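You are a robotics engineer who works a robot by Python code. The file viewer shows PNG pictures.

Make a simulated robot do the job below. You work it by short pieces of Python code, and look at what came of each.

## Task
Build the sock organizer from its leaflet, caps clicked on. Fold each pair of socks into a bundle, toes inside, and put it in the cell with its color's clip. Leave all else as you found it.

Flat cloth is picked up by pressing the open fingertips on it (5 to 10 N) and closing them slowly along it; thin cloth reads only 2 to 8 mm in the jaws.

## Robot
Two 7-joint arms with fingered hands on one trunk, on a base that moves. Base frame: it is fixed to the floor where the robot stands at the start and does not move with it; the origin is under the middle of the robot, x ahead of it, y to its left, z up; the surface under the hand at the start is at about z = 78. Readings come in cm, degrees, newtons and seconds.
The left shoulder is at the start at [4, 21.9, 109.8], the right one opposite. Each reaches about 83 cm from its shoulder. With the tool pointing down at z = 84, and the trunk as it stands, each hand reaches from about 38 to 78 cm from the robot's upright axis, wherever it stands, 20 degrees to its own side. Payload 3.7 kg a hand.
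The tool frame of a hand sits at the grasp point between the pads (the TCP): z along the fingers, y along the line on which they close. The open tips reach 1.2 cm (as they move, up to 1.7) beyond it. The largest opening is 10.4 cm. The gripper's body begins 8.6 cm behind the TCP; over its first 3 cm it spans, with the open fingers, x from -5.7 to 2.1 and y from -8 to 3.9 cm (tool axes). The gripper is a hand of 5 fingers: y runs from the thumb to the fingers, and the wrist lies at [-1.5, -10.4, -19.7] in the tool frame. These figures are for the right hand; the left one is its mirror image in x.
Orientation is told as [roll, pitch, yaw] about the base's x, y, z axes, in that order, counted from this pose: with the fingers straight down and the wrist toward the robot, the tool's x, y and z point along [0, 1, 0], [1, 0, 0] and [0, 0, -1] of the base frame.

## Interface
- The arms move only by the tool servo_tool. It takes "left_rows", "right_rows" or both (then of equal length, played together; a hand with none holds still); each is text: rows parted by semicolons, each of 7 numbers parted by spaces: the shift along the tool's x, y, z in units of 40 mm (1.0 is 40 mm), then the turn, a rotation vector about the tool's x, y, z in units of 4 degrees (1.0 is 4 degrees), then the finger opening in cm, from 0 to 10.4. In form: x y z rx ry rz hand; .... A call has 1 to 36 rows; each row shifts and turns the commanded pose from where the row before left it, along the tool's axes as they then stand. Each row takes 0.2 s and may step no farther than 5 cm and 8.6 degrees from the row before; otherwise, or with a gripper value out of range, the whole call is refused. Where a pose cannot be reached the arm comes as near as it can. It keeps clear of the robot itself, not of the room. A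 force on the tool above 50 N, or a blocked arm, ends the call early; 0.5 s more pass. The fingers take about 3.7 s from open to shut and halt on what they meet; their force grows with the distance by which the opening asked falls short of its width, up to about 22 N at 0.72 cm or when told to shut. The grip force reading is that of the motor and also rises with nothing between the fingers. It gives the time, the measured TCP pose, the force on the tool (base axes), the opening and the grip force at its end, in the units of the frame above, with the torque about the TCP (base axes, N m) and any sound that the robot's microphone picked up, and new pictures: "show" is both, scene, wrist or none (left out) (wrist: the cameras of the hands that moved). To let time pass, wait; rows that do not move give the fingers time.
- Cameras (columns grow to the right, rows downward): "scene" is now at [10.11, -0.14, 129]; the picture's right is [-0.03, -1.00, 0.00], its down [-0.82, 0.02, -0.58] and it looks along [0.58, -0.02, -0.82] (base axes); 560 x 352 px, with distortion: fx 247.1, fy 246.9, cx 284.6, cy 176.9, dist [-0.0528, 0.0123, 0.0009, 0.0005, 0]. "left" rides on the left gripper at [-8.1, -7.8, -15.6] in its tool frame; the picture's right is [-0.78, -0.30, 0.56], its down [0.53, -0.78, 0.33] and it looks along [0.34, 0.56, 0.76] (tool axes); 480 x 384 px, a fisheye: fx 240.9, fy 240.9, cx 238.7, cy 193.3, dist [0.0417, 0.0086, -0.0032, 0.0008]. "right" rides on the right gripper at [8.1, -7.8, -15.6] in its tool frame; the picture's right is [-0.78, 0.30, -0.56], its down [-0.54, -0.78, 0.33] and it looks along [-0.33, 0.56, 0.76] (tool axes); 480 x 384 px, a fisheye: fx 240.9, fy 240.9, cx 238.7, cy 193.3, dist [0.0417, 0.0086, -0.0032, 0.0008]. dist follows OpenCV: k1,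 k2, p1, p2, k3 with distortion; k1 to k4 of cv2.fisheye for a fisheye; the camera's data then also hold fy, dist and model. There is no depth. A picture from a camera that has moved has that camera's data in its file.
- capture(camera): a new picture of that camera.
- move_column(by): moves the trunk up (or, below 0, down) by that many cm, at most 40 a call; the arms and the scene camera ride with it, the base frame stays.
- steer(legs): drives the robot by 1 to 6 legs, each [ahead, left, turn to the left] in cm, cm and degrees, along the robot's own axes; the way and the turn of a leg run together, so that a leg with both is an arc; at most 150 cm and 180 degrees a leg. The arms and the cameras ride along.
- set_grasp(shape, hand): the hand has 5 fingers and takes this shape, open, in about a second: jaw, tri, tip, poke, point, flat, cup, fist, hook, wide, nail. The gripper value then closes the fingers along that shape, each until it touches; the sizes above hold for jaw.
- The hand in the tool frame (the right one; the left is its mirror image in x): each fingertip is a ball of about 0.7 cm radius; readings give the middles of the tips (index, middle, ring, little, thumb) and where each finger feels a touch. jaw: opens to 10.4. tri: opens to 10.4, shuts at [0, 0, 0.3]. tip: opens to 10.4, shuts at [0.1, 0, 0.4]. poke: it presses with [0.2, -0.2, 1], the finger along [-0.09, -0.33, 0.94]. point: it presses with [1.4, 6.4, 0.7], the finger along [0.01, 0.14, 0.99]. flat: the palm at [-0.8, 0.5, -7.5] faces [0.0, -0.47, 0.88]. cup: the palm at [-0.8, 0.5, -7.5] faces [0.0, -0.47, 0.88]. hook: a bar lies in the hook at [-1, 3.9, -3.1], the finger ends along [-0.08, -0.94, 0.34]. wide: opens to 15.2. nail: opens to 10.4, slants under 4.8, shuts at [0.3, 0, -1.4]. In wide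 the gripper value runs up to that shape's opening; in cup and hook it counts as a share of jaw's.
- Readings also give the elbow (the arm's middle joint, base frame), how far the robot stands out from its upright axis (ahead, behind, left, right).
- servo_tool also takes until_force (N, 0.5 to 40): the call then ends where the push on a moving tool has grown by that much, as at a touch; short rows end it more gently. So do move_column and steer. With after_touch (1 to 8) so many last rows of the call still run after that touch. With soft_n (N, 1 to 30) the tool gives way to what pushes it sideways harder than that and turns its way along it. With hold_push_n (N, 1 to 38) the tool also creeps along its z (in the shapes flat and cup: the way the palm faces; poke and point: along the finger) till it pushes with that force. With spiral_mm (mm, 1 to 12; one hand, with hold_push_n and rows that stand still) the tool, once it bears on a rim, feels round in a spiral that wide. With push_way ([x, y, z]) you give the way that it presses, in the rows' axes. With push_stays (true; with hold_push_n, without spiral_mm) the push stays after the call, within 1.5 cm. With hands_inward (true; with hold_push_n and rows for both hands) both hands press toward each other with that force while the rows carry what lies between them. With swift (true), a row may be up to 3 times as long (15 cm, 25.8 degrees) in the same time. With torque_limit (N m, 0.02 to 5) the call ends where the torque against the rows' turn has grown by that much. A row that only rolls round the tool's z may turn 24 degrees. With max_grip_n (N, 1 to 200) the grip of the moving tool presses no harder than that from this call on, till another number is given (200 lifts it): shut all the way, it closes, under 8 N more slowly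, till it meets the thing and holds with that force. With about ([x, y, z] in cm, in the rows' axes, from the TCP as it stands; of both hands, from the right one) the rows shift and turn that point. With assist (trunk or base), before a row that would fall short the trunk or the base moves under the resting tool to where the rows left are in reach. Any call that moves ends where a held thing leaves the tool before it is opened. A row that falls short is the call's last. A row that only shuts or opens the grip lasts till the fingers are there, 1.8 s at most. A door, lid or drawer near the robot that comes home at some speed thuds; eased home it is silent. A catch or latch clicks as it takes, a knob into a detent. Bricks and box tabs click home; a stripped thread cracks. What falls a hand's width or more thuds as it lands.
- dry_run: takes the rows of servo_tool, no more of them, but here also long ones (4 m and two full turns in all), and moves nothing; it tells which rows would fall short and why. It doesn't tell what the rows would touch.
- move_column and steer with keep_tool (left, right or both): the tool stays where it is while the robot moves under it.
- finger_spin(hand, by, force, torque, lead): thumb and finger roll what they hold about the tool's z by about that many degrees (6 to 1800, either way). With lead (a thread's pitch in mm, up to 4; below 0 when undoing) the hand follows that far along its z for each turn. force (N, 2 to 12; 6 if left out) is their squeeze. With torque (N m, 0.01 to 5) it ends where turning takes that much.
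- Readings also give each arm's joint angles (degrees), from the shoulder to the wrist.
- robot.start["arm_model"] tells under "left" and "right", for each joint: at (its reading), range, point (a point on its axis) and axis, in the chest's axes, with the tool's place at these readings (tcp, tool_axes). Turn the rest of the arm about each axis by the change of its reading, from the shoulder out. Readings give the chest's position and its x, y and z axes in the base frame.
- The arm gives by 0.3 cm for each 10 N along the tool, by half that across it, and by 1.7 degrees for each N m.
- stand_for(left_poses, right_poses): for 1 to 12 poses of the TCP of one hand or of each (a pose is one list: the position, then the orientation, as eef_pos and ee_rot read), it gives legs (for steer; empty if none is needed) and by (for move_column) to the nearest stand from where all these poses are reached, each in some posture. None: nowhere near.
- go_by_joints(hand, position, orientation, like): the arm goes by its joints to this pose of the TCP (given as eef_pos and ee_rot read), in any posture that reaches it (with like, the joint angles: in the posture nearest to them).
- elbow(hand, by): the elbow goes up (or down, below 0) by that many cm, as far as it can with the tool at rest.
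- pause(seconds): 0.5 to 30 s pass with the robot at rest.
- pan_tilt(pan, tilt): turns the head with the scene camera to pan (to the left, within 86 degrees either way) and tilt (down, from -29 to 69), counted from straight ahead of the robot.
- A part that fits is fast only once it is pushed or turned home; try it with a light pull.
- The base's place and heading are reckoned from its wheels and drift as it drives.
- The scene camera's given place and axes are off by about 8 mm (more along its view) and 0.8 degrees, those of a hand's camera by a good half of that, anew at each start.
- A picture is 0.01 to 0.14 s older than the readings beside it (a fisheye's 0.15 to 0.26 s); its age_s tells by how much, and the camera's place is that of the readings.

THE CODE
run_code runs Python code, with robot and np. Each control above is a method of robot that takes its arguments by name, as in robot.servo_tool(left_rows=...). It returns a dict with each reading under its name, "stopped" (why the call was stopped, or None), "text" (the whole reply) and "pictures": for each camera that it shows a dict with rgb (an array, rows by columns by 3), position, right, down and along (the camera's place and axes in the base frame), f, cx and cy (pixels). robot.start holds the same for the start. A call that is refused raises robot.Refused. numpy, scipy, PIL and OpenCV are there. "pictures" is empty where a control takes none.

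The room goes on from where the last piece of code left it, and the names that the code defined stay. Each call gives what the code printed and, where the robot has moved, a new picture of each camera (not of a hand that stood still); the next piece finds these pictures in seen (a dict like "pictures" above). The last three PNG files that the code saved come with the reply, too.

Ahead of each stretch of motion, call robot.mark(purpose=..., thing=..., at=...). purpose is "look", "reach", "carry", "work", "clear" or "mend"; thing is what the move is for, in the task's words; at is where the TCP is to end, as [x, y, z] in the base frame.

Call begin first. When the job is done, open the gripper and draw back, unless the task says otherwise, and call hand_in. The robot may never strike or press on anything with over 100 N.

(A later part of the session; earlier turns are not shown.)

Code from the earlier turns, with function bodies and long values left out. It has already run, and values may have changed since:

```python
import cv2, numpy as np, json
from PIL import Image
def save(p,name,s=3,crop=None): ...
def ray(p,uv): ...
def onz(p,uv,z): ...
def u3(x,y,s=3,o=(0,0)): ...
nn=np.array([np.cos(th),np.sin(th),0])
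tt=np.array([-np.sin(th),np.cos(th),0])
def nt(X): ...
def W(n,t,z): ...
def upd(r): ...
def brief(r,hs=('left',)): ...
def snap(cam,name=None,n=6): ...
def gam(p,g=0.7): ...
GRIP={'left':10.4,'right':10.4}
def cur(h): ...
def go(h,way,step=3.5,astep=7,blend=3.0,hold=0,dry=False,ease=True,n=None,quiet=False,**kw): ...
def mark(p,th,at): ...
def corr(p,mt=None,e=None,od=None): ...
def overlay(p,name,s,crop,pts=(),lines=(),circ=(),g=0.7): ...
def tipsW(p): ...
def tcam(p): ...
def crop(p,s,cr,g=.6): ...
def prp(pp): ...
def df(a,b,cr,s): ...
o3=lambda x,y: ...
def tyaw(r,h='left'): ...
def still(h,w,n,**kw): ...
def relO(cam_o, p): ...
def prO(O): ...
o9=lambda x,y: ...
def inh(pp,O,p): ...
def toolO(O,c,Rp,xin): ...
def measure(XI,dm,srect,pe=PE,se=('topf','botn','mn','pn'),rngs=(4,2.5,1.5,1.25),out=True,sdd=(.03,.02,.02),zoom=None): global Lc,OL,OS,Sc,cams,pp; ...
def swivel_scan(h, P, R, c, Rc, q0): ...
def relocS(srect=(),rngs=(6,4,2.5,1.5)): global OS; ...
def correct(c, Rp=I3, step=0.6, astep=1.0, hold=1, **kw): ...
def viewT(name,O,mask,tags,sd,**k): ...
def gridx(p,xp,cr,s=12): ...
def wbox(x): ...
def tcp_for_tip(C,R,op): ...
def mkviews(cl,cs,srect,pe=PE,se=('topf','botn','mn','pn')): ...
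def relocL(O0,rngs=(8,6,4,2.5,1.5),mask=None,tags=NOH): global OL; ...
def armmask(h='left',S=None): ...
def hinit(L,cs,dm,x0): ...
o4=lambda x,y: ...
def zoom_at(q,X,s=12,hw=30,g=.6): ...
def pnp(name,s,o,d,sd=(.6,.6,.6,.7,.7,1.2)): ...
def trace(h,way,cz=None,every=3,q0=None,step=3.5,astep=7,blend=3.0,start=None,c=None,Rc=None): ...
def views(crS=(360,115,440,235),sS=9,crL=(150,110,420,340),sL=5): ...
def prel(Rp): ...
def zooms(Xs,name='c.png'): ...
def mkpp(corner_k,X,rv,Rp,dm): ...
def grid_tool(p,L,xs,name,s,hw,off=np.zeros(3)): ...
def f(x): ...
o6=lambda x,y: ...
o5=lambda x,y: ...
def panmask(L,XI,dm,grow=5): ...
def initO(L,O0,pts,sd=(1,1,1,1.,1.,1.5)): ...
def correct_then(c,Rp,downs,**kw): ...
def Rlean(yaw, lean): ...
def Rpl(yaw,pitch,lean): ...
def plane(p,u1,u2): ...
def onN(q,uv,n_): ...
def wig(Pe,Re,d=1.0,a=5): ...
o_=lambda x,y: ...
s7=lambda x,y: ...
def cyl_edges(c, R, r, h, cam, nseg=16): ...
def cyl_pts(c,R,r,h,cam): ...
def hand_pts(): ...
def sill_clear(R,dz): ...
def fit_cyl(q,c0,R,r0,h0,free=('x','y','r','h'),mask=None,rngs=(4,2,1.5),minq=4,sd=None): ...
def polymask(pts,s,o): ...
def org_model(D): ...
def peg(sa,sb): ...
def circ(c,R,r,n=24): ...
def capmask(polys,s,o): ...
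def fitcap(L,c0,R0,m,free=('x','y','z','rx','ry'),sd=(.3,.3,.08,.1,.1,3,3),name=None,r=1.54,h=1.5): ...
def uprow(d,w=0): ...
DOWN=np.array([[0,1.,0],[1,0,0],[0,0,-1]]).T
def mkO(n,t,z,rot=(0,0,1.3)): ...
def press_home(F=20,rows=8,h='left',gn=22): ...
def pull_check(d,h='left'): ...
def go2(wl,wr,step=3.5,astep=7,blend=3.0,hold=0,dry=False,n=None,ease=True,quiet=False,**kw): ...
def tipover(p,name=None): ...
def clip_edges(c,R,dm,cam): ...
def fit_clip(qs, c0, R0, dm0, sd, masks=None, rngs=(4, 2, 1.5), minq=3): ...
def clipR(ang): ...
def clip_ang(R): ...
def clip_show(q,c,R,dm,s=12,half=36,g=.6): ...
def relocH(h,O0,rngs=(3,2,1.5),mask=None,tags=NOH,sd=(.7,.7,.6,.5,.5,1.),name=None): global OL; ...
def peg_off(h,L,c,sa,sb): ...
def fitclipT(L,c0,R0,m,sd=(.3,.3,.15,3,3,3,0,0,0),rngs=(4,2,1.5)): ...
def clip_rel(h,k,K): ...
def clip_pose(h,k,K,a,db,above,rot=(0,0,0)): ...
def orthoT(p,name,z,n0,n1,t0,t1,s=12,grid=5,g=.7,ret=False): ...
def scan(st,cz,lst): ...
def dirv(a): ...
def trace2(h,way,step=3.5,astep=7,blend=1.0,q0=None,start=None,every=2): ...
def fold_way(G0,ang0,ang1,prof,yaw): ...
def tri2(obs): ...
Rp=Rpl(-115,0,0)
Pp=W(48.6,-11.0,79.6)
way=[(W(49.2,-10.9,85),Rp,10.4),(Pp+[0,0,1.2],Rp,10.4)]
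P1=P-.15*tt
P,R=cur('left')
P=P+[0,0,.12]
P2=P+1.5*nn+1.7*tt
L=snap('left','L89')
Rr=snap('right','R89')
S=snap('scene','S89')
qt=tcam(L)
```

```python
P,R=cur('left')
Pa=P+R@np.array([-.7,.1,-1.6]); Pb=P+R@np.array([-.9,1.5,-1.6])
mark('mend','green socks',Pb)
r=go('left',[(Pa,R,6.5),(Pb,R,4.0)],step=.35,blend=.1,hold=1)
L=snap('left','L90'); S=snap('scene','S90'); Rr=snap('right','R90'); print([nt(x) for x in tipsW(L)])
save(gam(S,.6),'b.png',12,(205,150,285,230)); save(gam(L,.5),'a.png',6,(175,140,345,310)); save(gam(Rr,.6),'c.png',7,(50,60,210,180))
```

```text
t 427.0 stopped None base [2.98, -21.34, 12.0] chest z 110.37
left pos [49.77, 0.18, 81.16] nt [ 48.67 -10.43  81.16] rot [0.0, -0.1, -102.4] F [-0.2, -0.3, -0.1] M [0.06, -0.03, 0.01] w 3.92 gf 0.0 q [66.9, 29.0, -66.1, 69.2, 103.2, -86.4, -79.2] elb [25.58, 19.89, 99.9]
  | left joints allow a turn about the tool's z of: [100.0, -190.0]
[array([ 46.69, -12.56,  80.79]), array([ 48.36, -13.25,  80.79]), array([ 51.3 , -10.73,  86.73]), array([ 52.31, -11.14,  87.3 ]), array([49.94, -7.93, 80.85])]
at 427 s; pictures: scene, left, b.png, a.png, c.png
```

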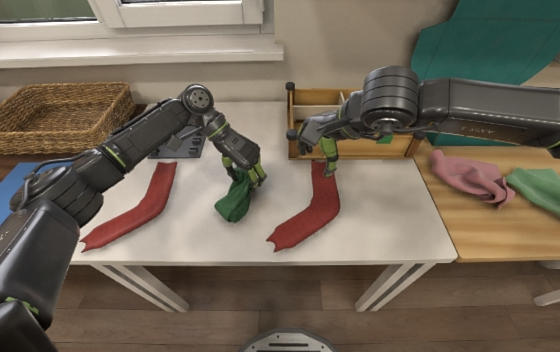

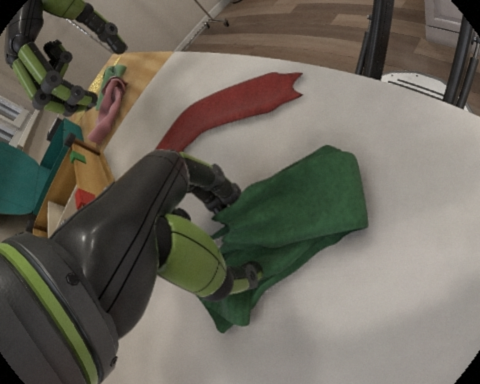

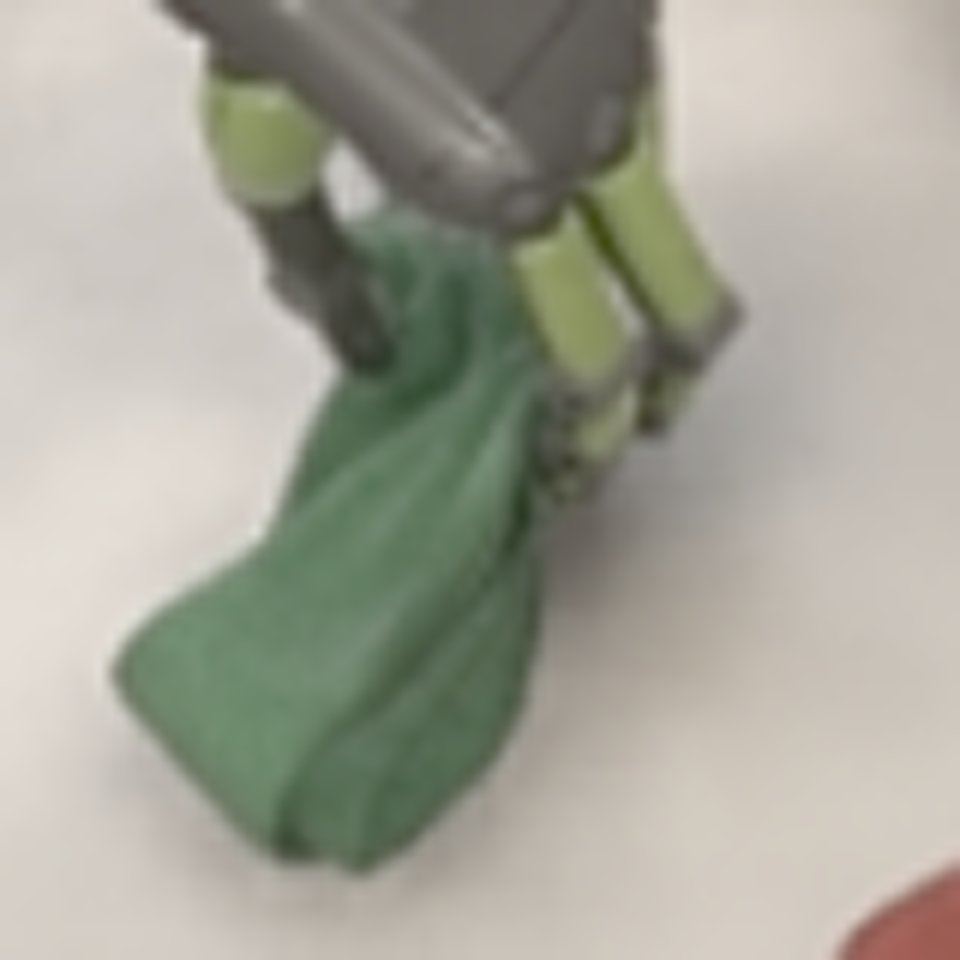

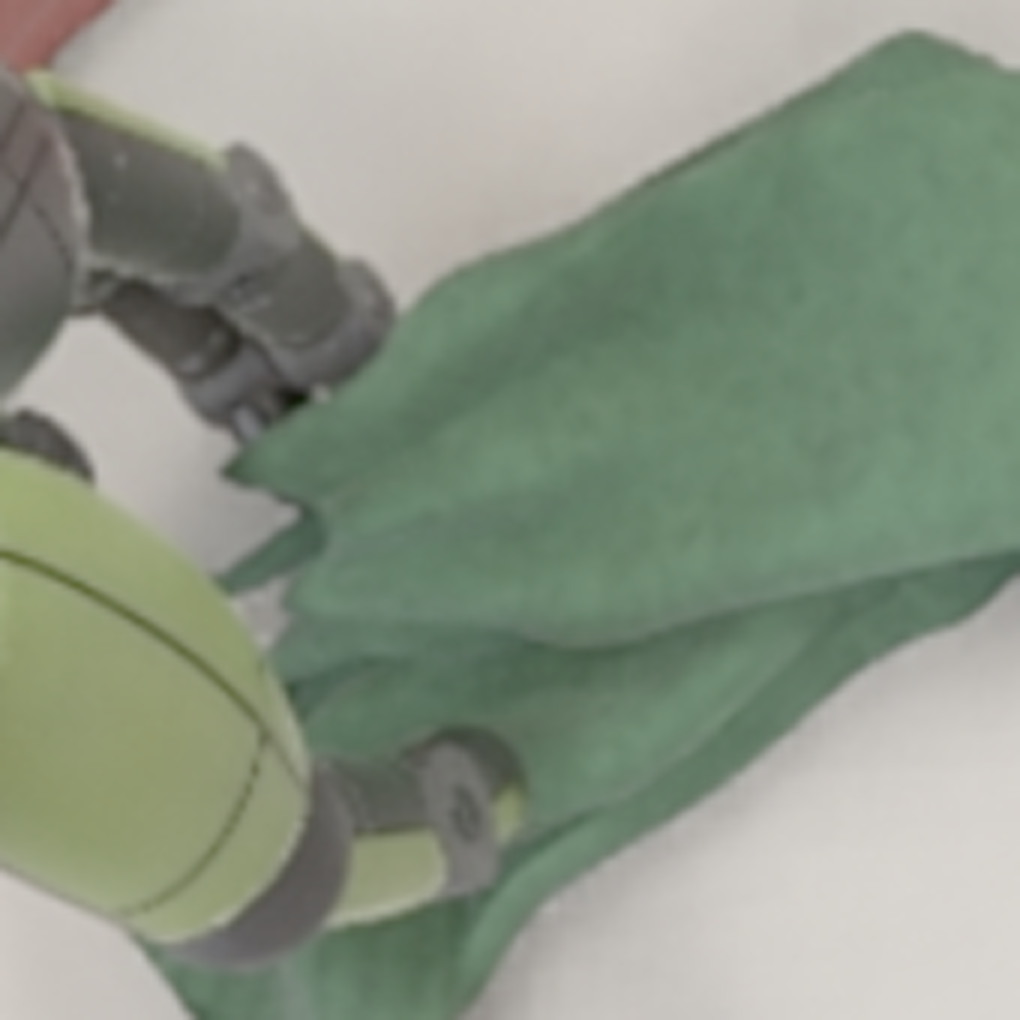

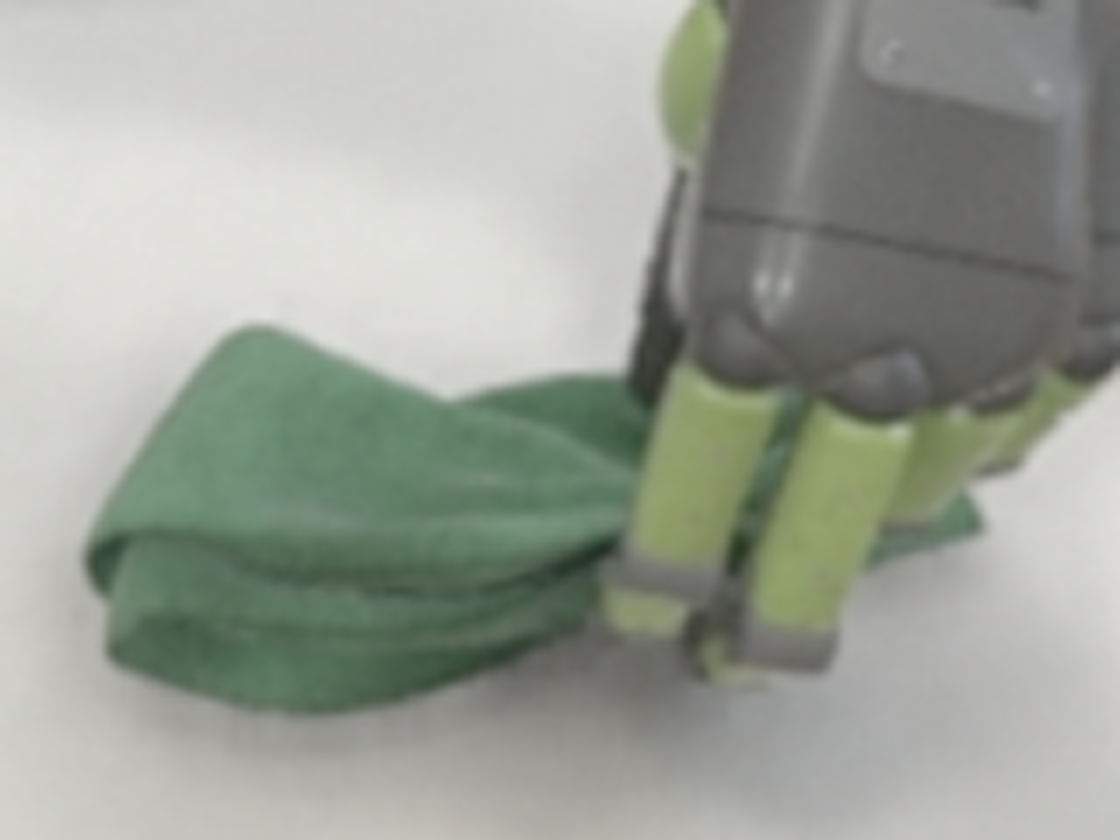

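```python
P,R=cur('left')
r=go('left',[(P+[0,0,.4],R,3.0),(P+[0,0,.5],R,0)],n=7,ease=False,blend=.05,hold=1,max_grip_n=8)
La=snap('left','L91')
P,R=cur('left'); Rn=Rpl(-105,0,0)
Pt=W(49.8,-8.5,81.5)
mark('mend','green socks',Pt)
r=go('left',[(P+[0,0,.8]+.8*tt+.3*nn,Rn,0),(Pt+[0,0,.6],Rn,0),(Pt,Rn,0)],step=.7,astep=4,blend=.5,hold=1)
L=snap('left','L92'); S=snap('scene','S92'); Rr=snap('right','R92'); print([nt(x) for x in tipsW(L)])
save(gam(S,.6),'b.png',12,(205,150,285,230)); Image.fromarray(np.hstack([crop(La,3,(160,110,390,340),.5),crop(L,3,(160,110,390,340),.5)])).save('a.png'); save(gam(Rr,.6),'c.png',7,(50,60,210,180))
```

```text
t 429.3 stopped stopped in row 8 (left hand): the held thing left the tool; the commanded pose is now the measured one base [2.98, -21.34, 12.0] chest z 110.37
left pos [49.75, 0.17, 81.6] nt [ 48.64 -10.43  81.6 ] rot [0.0, -0.1, -102.4] F [-0.2, 0.1, 0.0] M [0.01, -0.02, 0.01] w 1.4 gf 0.1 q [67.2, 29.1, -65.9, 69.6, 103.4, -86.7, -78.7] elb [25.58, 20.01, 100.08]
  | left joints allow a turn about the tool's z of: [100.0, -190.0]
  | stopped in row 8 (left hand): the held thing left the tool; the commanded pose is now the measured one
t 432.1 stopped None base [2.98, -21.34, 12.0] chest z 110.37
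left pos [50.49, 2.34, 81.51] nt [49.83 -8.47 81.51] rot [0.3, -0.1, -92.9] F [-0.3, -0.2, 0.2] M [0.06, -0.04, 0.02] w 0.0 gf 8.1 q [65.9, 32.6, -64.2, 71.2, 102.1, -82.5, -72.9] elb [24.2, 21.4, 99.91]
  | left joints allow a turn about the tool's z of: [100.0, -220.0]
[array([48.97, -8.48, 81.1 ]), array([50.53, -9.21, 80.93]), array([52.37, -8.67, 88.11]), array([53.54, -8.9 , 88.62]), array([50.17, -7.49, 80.99])]
at 433 s; pictures: scene, left, b.png, a.png, c.png
```

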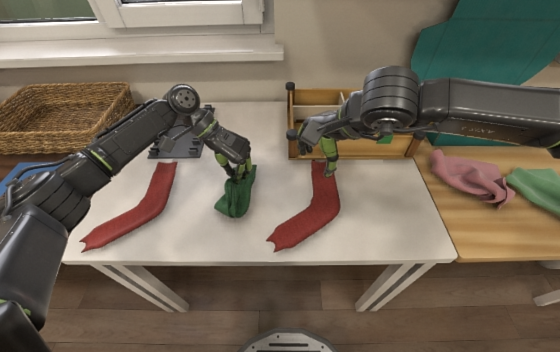

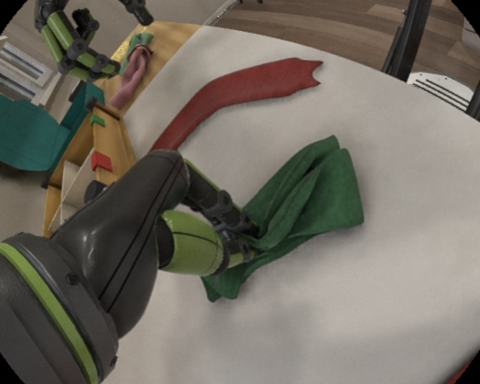

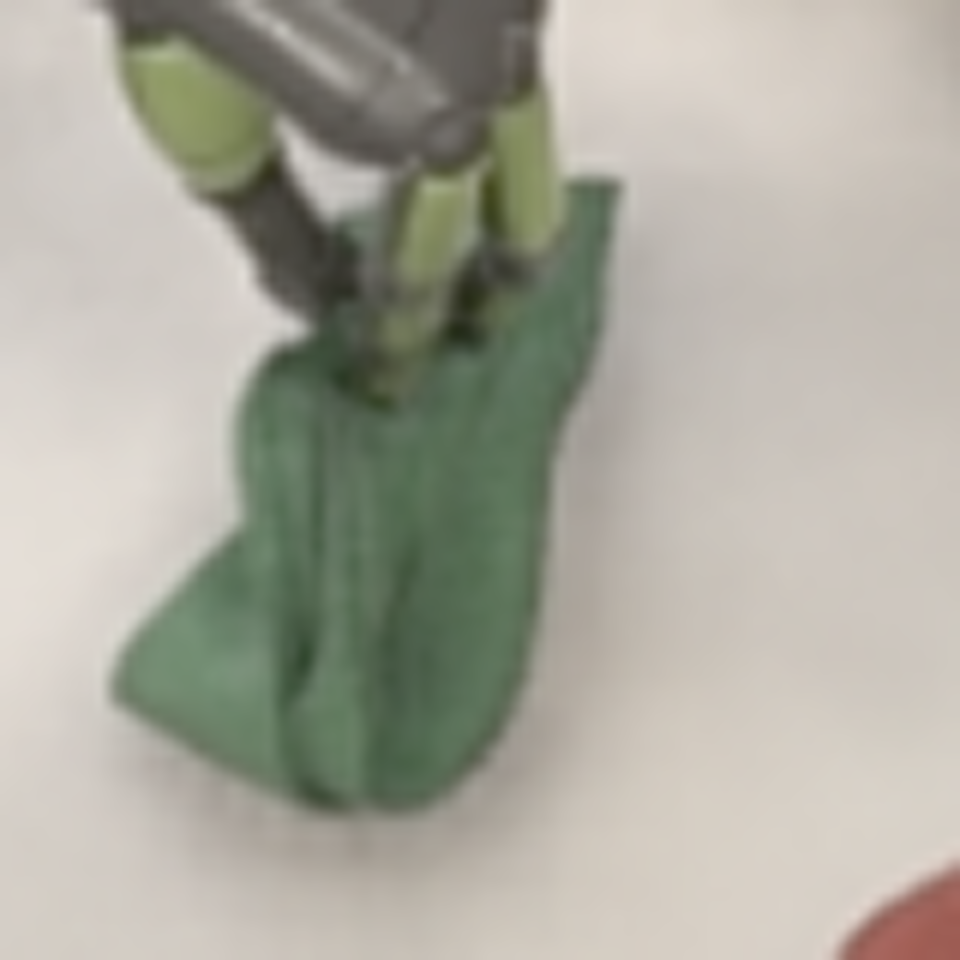

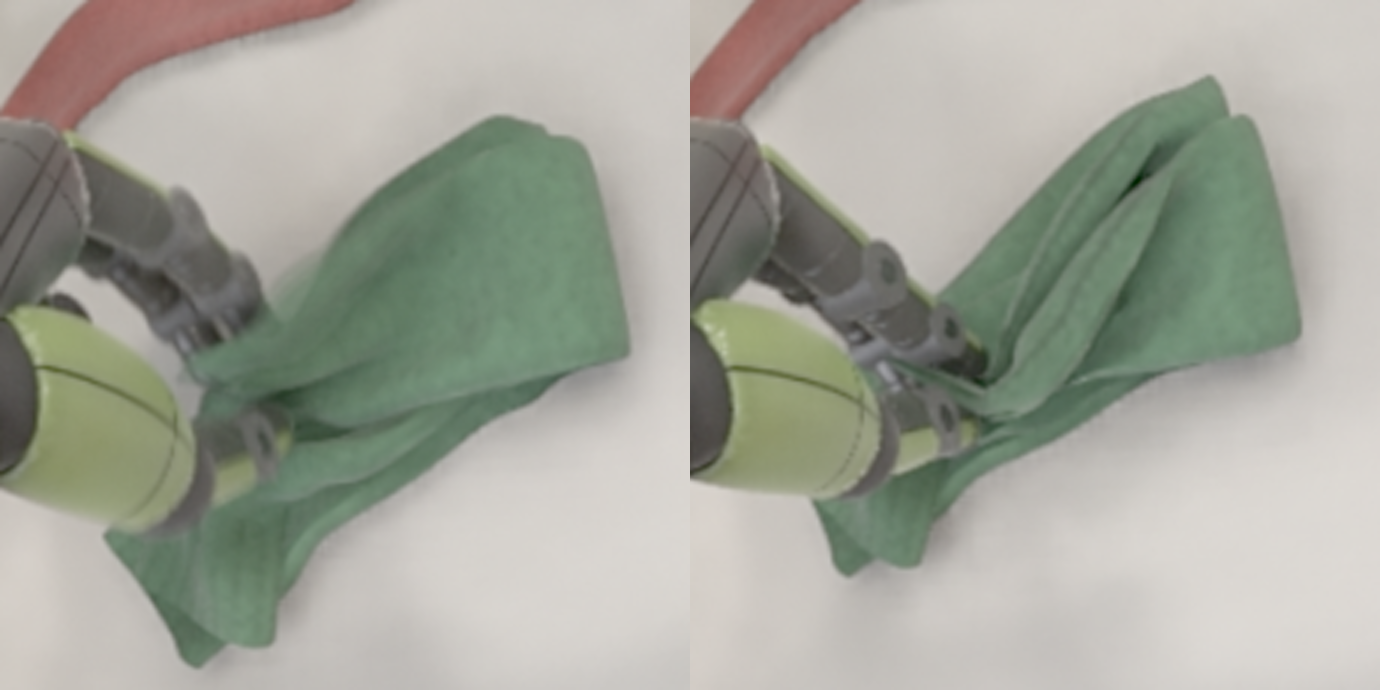

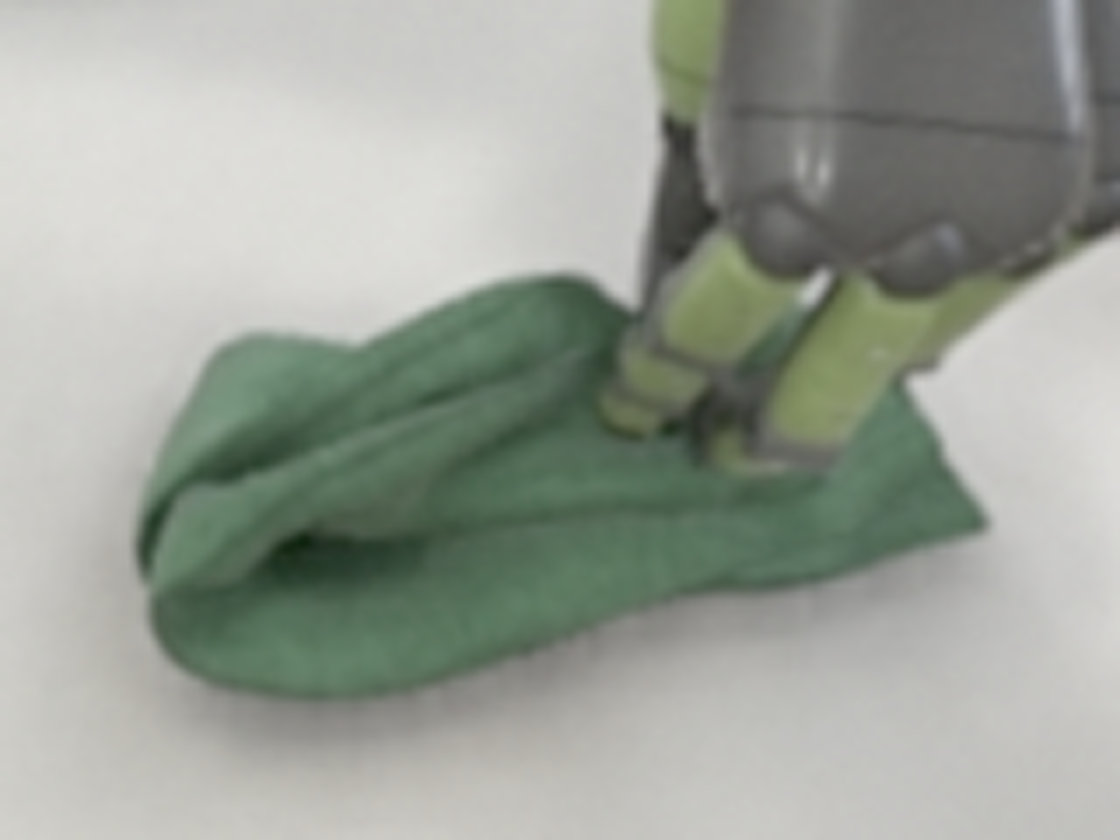

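```python
P,R=cur('left')
P1=P+.7*tt+.3*nn
r=go('left',[(P1,R,0)],n=2,ease=False,quiet=True)
r=go('left',[(P1+[0,0,.1],R,1.5),(P1+[0,0,.3]-.4*tt+.5*nn,R,3.2)],n=4,ease=False,quiet=True)
Rc_=Rpl(-95,0,0)
mark('reach','green socks',W(55,-9.6,86))
r=go('left',[(W(53,-8.8,84.5),Rpl(-100,0,0),4),(W(55,-9.6,86),Rc_,4.2)],step=1.2,blend=1,hold=2)
L=snap('left','L93'); S=snap('scene','S93'); Rr=snap('right','R93')
a=orthoT(corr(L),None,79.3,34,60,-20,0,s=28); b=orthoT(corr(S),None,78.6,34,60,-20,0,s=28)
Image.fromarray(np.hstack([a,b])).save('a.png'); save(gam(Rr,.6),'c.png',7,(50,60,210,180)); save(gam(L,.55),'b.png',4,(220,130,460,330))
```

```text
t 436.9 stopped None base [2.98, -21.34, 12.0] chest z 110.37
left pos [55.79, 2.36, 86.0] nt [55.01 -9.58 86.  ] rot [-0.2, 0.1, -82.4] F [-0.1, 0.1, 0.0] M [0.0, -0.01, 0.01] w 4.18 gf 0.1 q [72.5, 26.6, -62.5, 60.2, 100.3, -83.0, -66.0] elb [27.18, 19.09, 102.5]
  | left_mean force: [-0.08, -0.21, -0.26]
  | right_mean force: [0.16, 0.3, 0.14]
  | left joints allow a turn about the tool's z of: [40.0, -220.0]
at 437 s; pictures: scene, left, a.png, c.png, b.png
```

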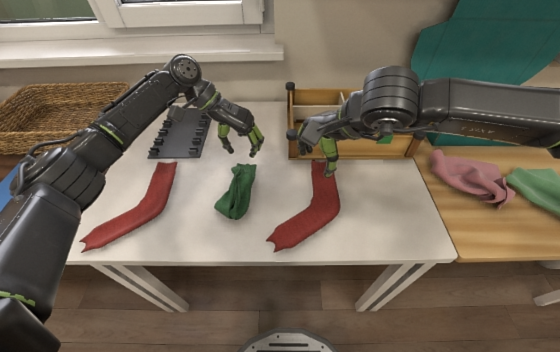

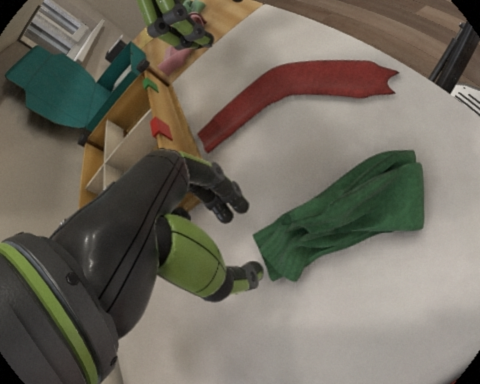

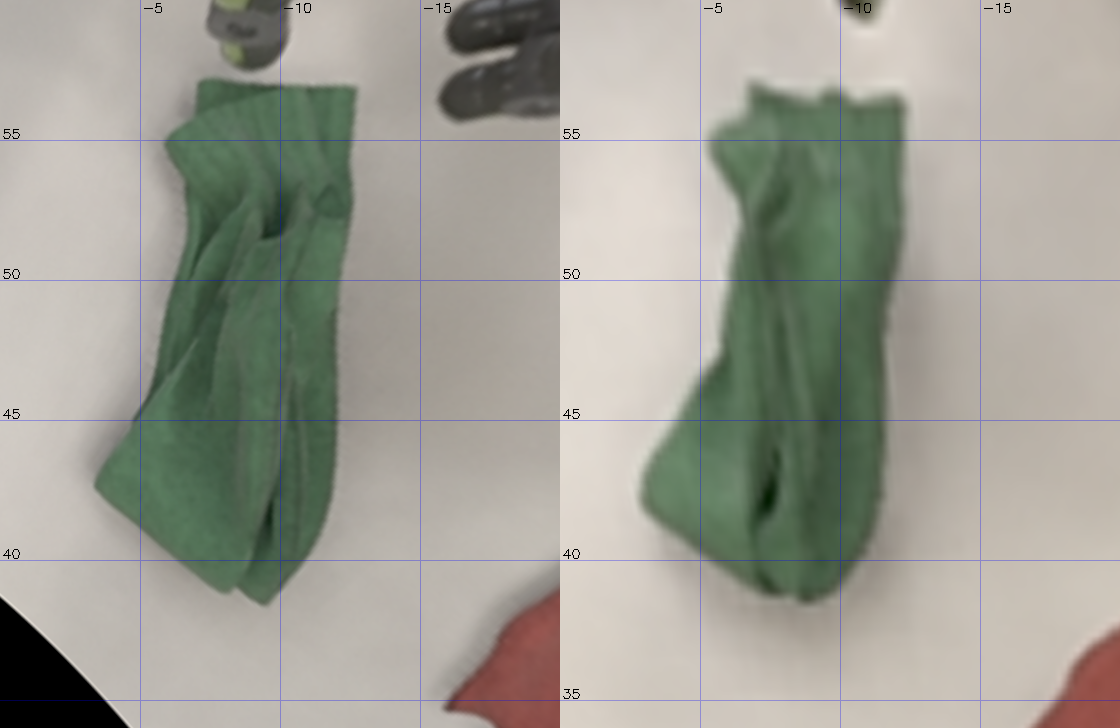

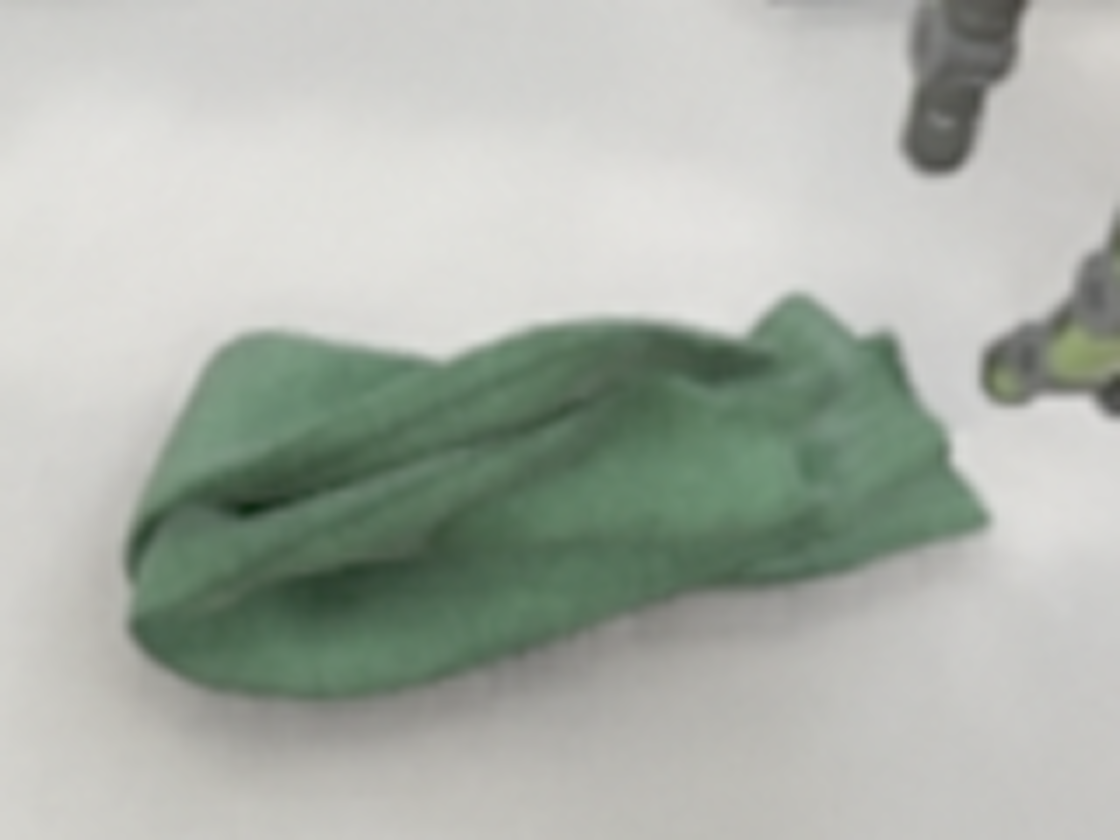

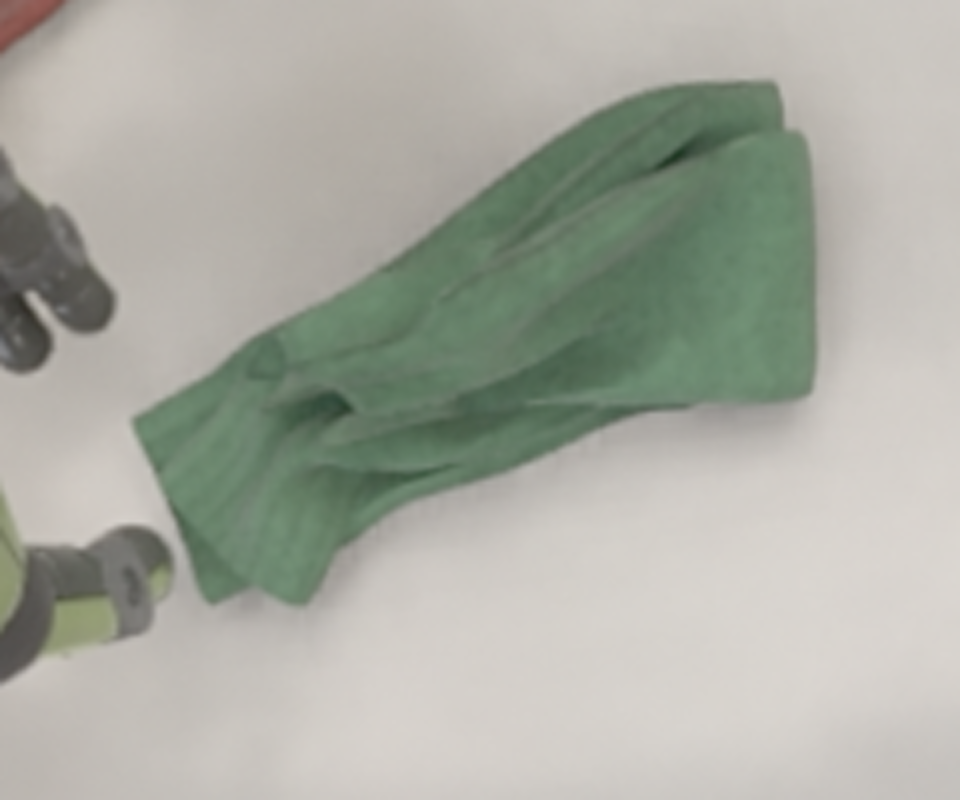

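```python
def enh(p,s,cr,lo=None,hi=None):
    x0,y0,x1,y1=cr; im=p['avg'][y0:y1,x0:x1].astype(np.float32); g=im[...,1] if im[...,1].mean()>0 else im[...,0]
    g=im.sum(2)/3; m=(np.abs(im[...,1]-im[...,0])>8)
    lo=np.percentile(g[m],.5) if lo is None else lo; hi=np.percentile(g[m],98) if hi is None else hi
    g=np.clip((g-lo)/(hi-lo)*220,0,255); g=cv2.resize(g,None,fx=s,fy=s,interpolation=cv2.INTER_CUBIC)
    return np.repeat(np.clip(g,0,255).astype(np.uint8)[...,None],3,2)
L=snap('left','L93',n=14); Rr=snap('right','R93',n=14); S=snap('scene','S93',n=14)
Image.fromarray(enh(L,7,(245,140,435,290))).save('a.png'); Image.fromarray(enh(Rr,9,(60,90,200,170))).save('b.png'); Image.fromarray(enh(S,16,(208,158,264,224))).save('c.png')
```

```text
at 437 s; pictures: a.png, b.png, c.png
```

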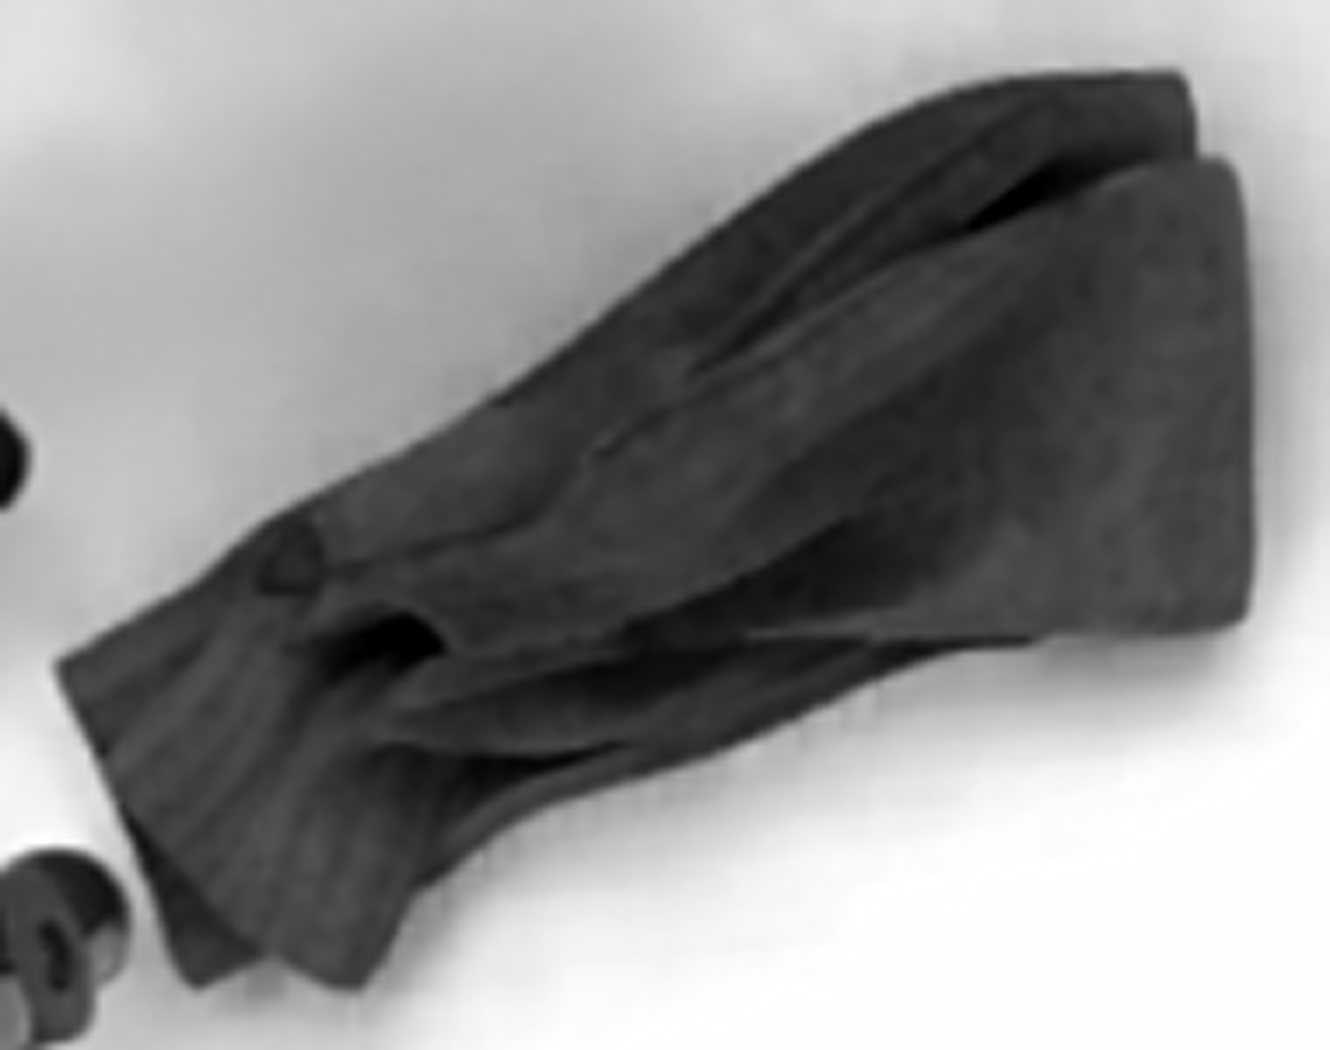

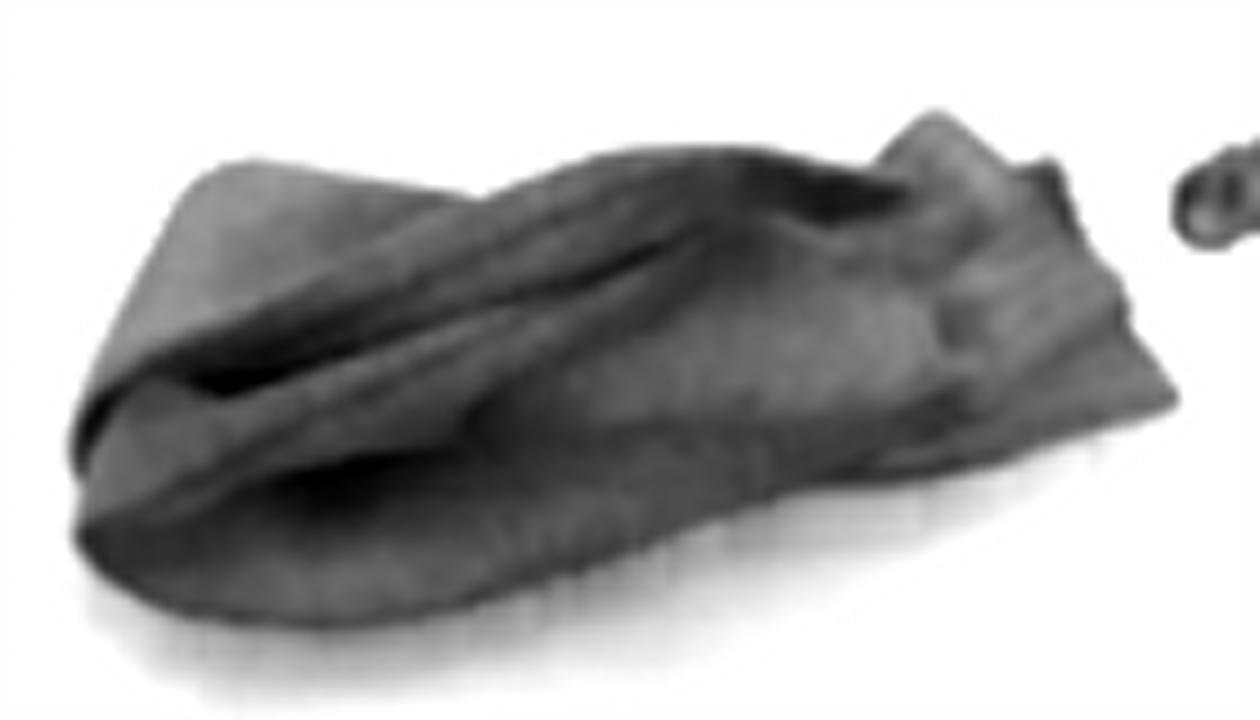

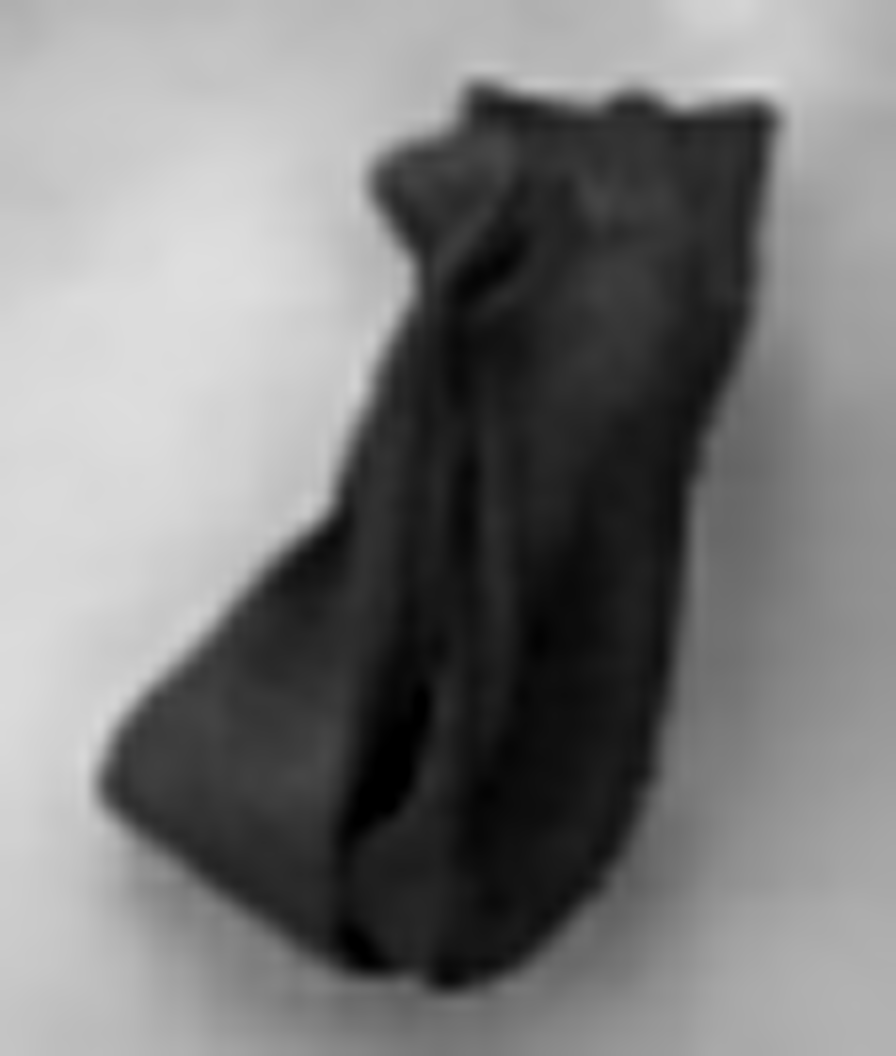

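```python
qL_=corr(L); qR_=dict(corr(Rr)); 
# bring the right camera into the left arm's frame with the cuff corner and fold corner as common points
def match(curveR,curveL,off=np.zeros(3)):
    cl=np.array(curveL,float); s=np.linspace(0,len(cl)-1,200); cl=np.c_[np.interp(s,range(len(cl)),cl[:,0]),np.interp(s,range(len(cl)),cl[:,1])]
    out=[]
    for uv in curveR:
        d2=ray(qR_,u3(*uv,9,(60,90))); o2=qR_['position']+off; best=None
        for p in cl:
            d1=ray(qL_,u3(*p,7,(245,140))); o1=qL_['position']; n=np.cross(d1,d2); e=abs((o2-o1)@n)/np.linalg.norm(n)
            if best is None or e<best[0]:
                ts=np.linalg.lstsq(np.c_[d1,-d2],o2-o1,rcond=None)[0]; best=(e,o1+d1*ts[0])
        out.append((round(best[0],2),nt(best[1]).round(1).tolist()))
    return out
Xc=onz(qL_,u3(55,665,7,(245,140)),78.9); Xr=onz(qR_,u3(1182,402,9,(60,90)),78.3); off=Xc-Xr; print(nt(Xc),nt(Xr))
print('lower edge',match([(230,400),(400,335),(550,300),(690,240)],[(1100,80),(1030,110),(900,190),(780,300),(700,370),(600,460),(540,520),(400,560)],off))
print('top crest',match([(300,300),(400,240),(480,195),(620,150),(750,148),(900,185)],[(1100,190),(1020,270),(850,420),(700,560),(600,635),(460,660),(390,700)],off))
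print('top edge',match([(300,300),(400,240),(480,195),(620,150),(750,148),(900,185)],[(1150,165),(970,235),(850,300),(690,400),(600,455),(540,520),(330,570)],off))
print('tri',match([(950,400)],[(260,575),(310,520)],off))
```

```text
[ 57.03 -12.92  78.9 ] [ 56.96 -12.27  78.3 ]
lower edge [(np.float64(0.01), [40.7, -9.2, 82.0]), (np.float64(0.02), [43.1, -9.4, 82.5]), (np.float64(0.01), [45.6, -9.4, 82.2]), (np.float64(0.01), [48.0, -9.1, 82.3])]
top crest [(np.float64(0.01), [42.3, -8.0, 81.8]), (np.float64(0.0), [43.9, -7.7, 82.2]), (np.float64(0.03), [45.1, -7.6, 82.5]), (np.float64(0.02), [47.6, -7.3, 82.4]), (np.float64(0.0), [49.8, -7.6, 82.0]), (np.float64(0.36), [52.1, -8.5, 81.3])]
top edge [(np.float64(0.02), [42.1, -8.2, 82.3]), (np.float64(0.0), [43.5, -8.3, 83.1]), (np.float64(0.02), [44.7, -8.3, 83.6]), (np.float64(0.02), [46.8, -8.4, 84.0]), (np.float64(0.01), [49.0, -8.5, 83.4]), (np.float64(0.03), [51.2, -9.6, 83.0])]
tri [(np.float64(0.0), [52.1, -11.9, 79.8])]
at 437 s; pictures: none, as the robot has not moved
```

```python
Rk=Rpl(-92,-15,0); Pk=W(47.9,-8.5,81.7)
w0=[(W(48.2,-7.6,86),Rk,3.4),(Pk,Rk,3.2)]
w1=[(W(45,-7.5,85.8),Rpl(-105,5,0),0),(W(40.5,-5.5,87.0),Rpl(-120,22,0),0),(W(36.6,-2.0,85.3),Rpl(-126,32,0),0),(W(35.8,-1.6,83.6),Rpl(-126,35,0),0),(W(37.8,-4.0,82.3),Rpl(-126,35,0),0),(W(39.9,-6.6,81.2),Rpl(-126,35,0),0)]
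q1=trace2('left',w0+w1,step=1.5,astep=6,every=3)
rr=go('left',w0+w1,step=1.5,astep=6,blend=1,dry=True)
```

```text
0 [54. -9. 86.] [ 72  28 -62  61 101 -83 -66] err 0.00 mg 32 elb [ 30.  13. 102.] wr [ 57.   1. 106.] cam [ 47.  -1. 101.]
3 [50. -8. 86.] [ 63  38 -57  75 107 -78 -64] err 0.01 mg 37 elb [ 27.  18. 100.] wr [ 53.   5. 104.] cam [ 43.   3. 100.]
6 [48. -8. 84.] [ 56  42 -54  81 111 -73 -67] err 0.00 mg 42 elb [24. 20. 98.] wr [ 50.   7. 100.] cam [40.  4. 97.]
9 [47. -8. 83.] [ 59  41 -58  84 106 -76 -65] err 0.01 mg 39 elb [25. 20. 99.] wr [ 50.   5. 101.] cam [40.  3. 98.]
12 [44. -7. 86.] [ 68  40 -63  91  99 -86 -60] err 0.01 mg 29 elb [ 27.  19. 102.] wr [ 48.  -0. 107.] cam [ 38.   1. 102.]
15 [41. -6. 87.] [ 72  41 -68 103  93 -94 -58] err 0.01 mg 21 elb [ 27.  20. 103.] wr [ 44.  -4. 109.] cam [ 35.  -0. 104.]
18 [38. -3. 86.] [ 71  45 -71 115  87 -96 -57] err 0.01 mg 19 elb [ 25.  21. 103.] wr [ 39.  -4. 108.] cam [ 31.   1. 103.]
21 [36. -2. 83.] [ 69  46 -75 119  79 -95 -55] err 0.00 mg 20 elb [ 25.  22. 102.] wr [ 36.  -5. 105.] cam [ 28.   0. 100.]
24 [39. -6. 82.] [ 69  38 -77 111  76 -94 -55] err 0.00 mg 21 elb [ 27.  18. 101.] wr [ 39.  -9. 104.] cam [31. -3. 99.]
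26 [40. -7. 81.] [ 69  36 -77 109  76 -94 -55] err 0.00 mg 21 elb [ 28.  17. 101.] wr [ 39. -10. 103.] cam [32. -4. 98.]
27 every row is in reach
left fingertips at the last pose, as now bent (base frame): [[38.7, 0.6, 79.3], [40.4, -0.2, 79.3], [41.6, -1.3, 86.2], [42.6, -2.0, 86.8], [41.5, 4.3, 82.6]]
at 437 s; pictures: scene
```

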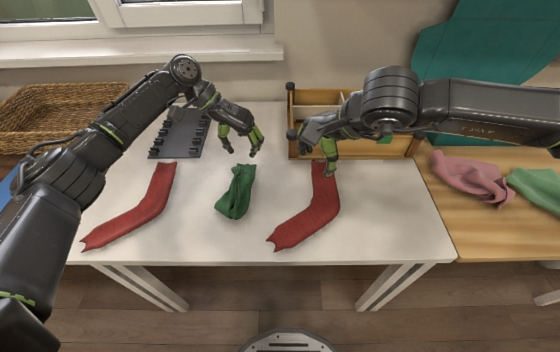

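```python
mark('mend','green socks',Pk)
r=go('left',[(W(50,-7.8,86.3),Rk,3.6),(W(47.9,-7.9,84.5),Rk,3.4),(Pk,Rk,3.2)],step=1.5,astep=6,blend=1,hold=1)
La=snap('left','L94')
r=upd(robot.servo_tool(left_rows=';'.join('0 0 0 0 0 0 %.1f'%w for w in (2.2,1.2,0,0)),max_grip_n=16)); GRIP['left']=0; brief(r)
L=snap('left','L95'); Rr=snap('right','R95')
Image.fromarray(np.hstack([crop(La,3,(160,110,390,340),.5),crop(L,3,(160,110,390,340),.5)])).save('a.png'); save(gam(Rr,.6),'c.png',7,(50,60,210,180))
```

```text
t 439.2 stopped None base [2.98, -21.34, 12.0] chest z 110.37
left pos [48.59, 1.97, 81.69] nt [47.89 -8.43 81.69] rot [0.1, -15.0, -79.8] F [-0.4, 0.0, 0.1] M [0.04, -0.02, 0.05] w 3.2 gf 0.1 q [54.6, 41.3, -55.3, 80.6, 110.0, -70.9, -68.2] elb [18.79, 24.52, 96.9]
  | left joints allow a turn about the tool's z of: [120.0, -210.0]
t 441.5 stopped None base [2.98, -21.34, 12.0] chest z 110.36
left pos [48.59, 1.95, 81.73] nt [47.89 -8.45 81.73] rot [0.1, -15.0, -79.8] F [-0.3, 0.0, 0.0] M [0.02, -0.01, 0.04] w 0.0 gf 15.9 q [54.6, 41.3, -55.3, 80.6, 110.0, -70.9, -68.2] elb [18.79, 24.52, 96.9]
  | left_mean force: [-0.35, 0.08, 0.16]
  | right_mean force: [0.16, 0.32, 0.14]
  | left joints allow a turn about the tool's z of: [120.0, -210.0]
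at 442 s; pictures: scene, left, a.png, c.png
```

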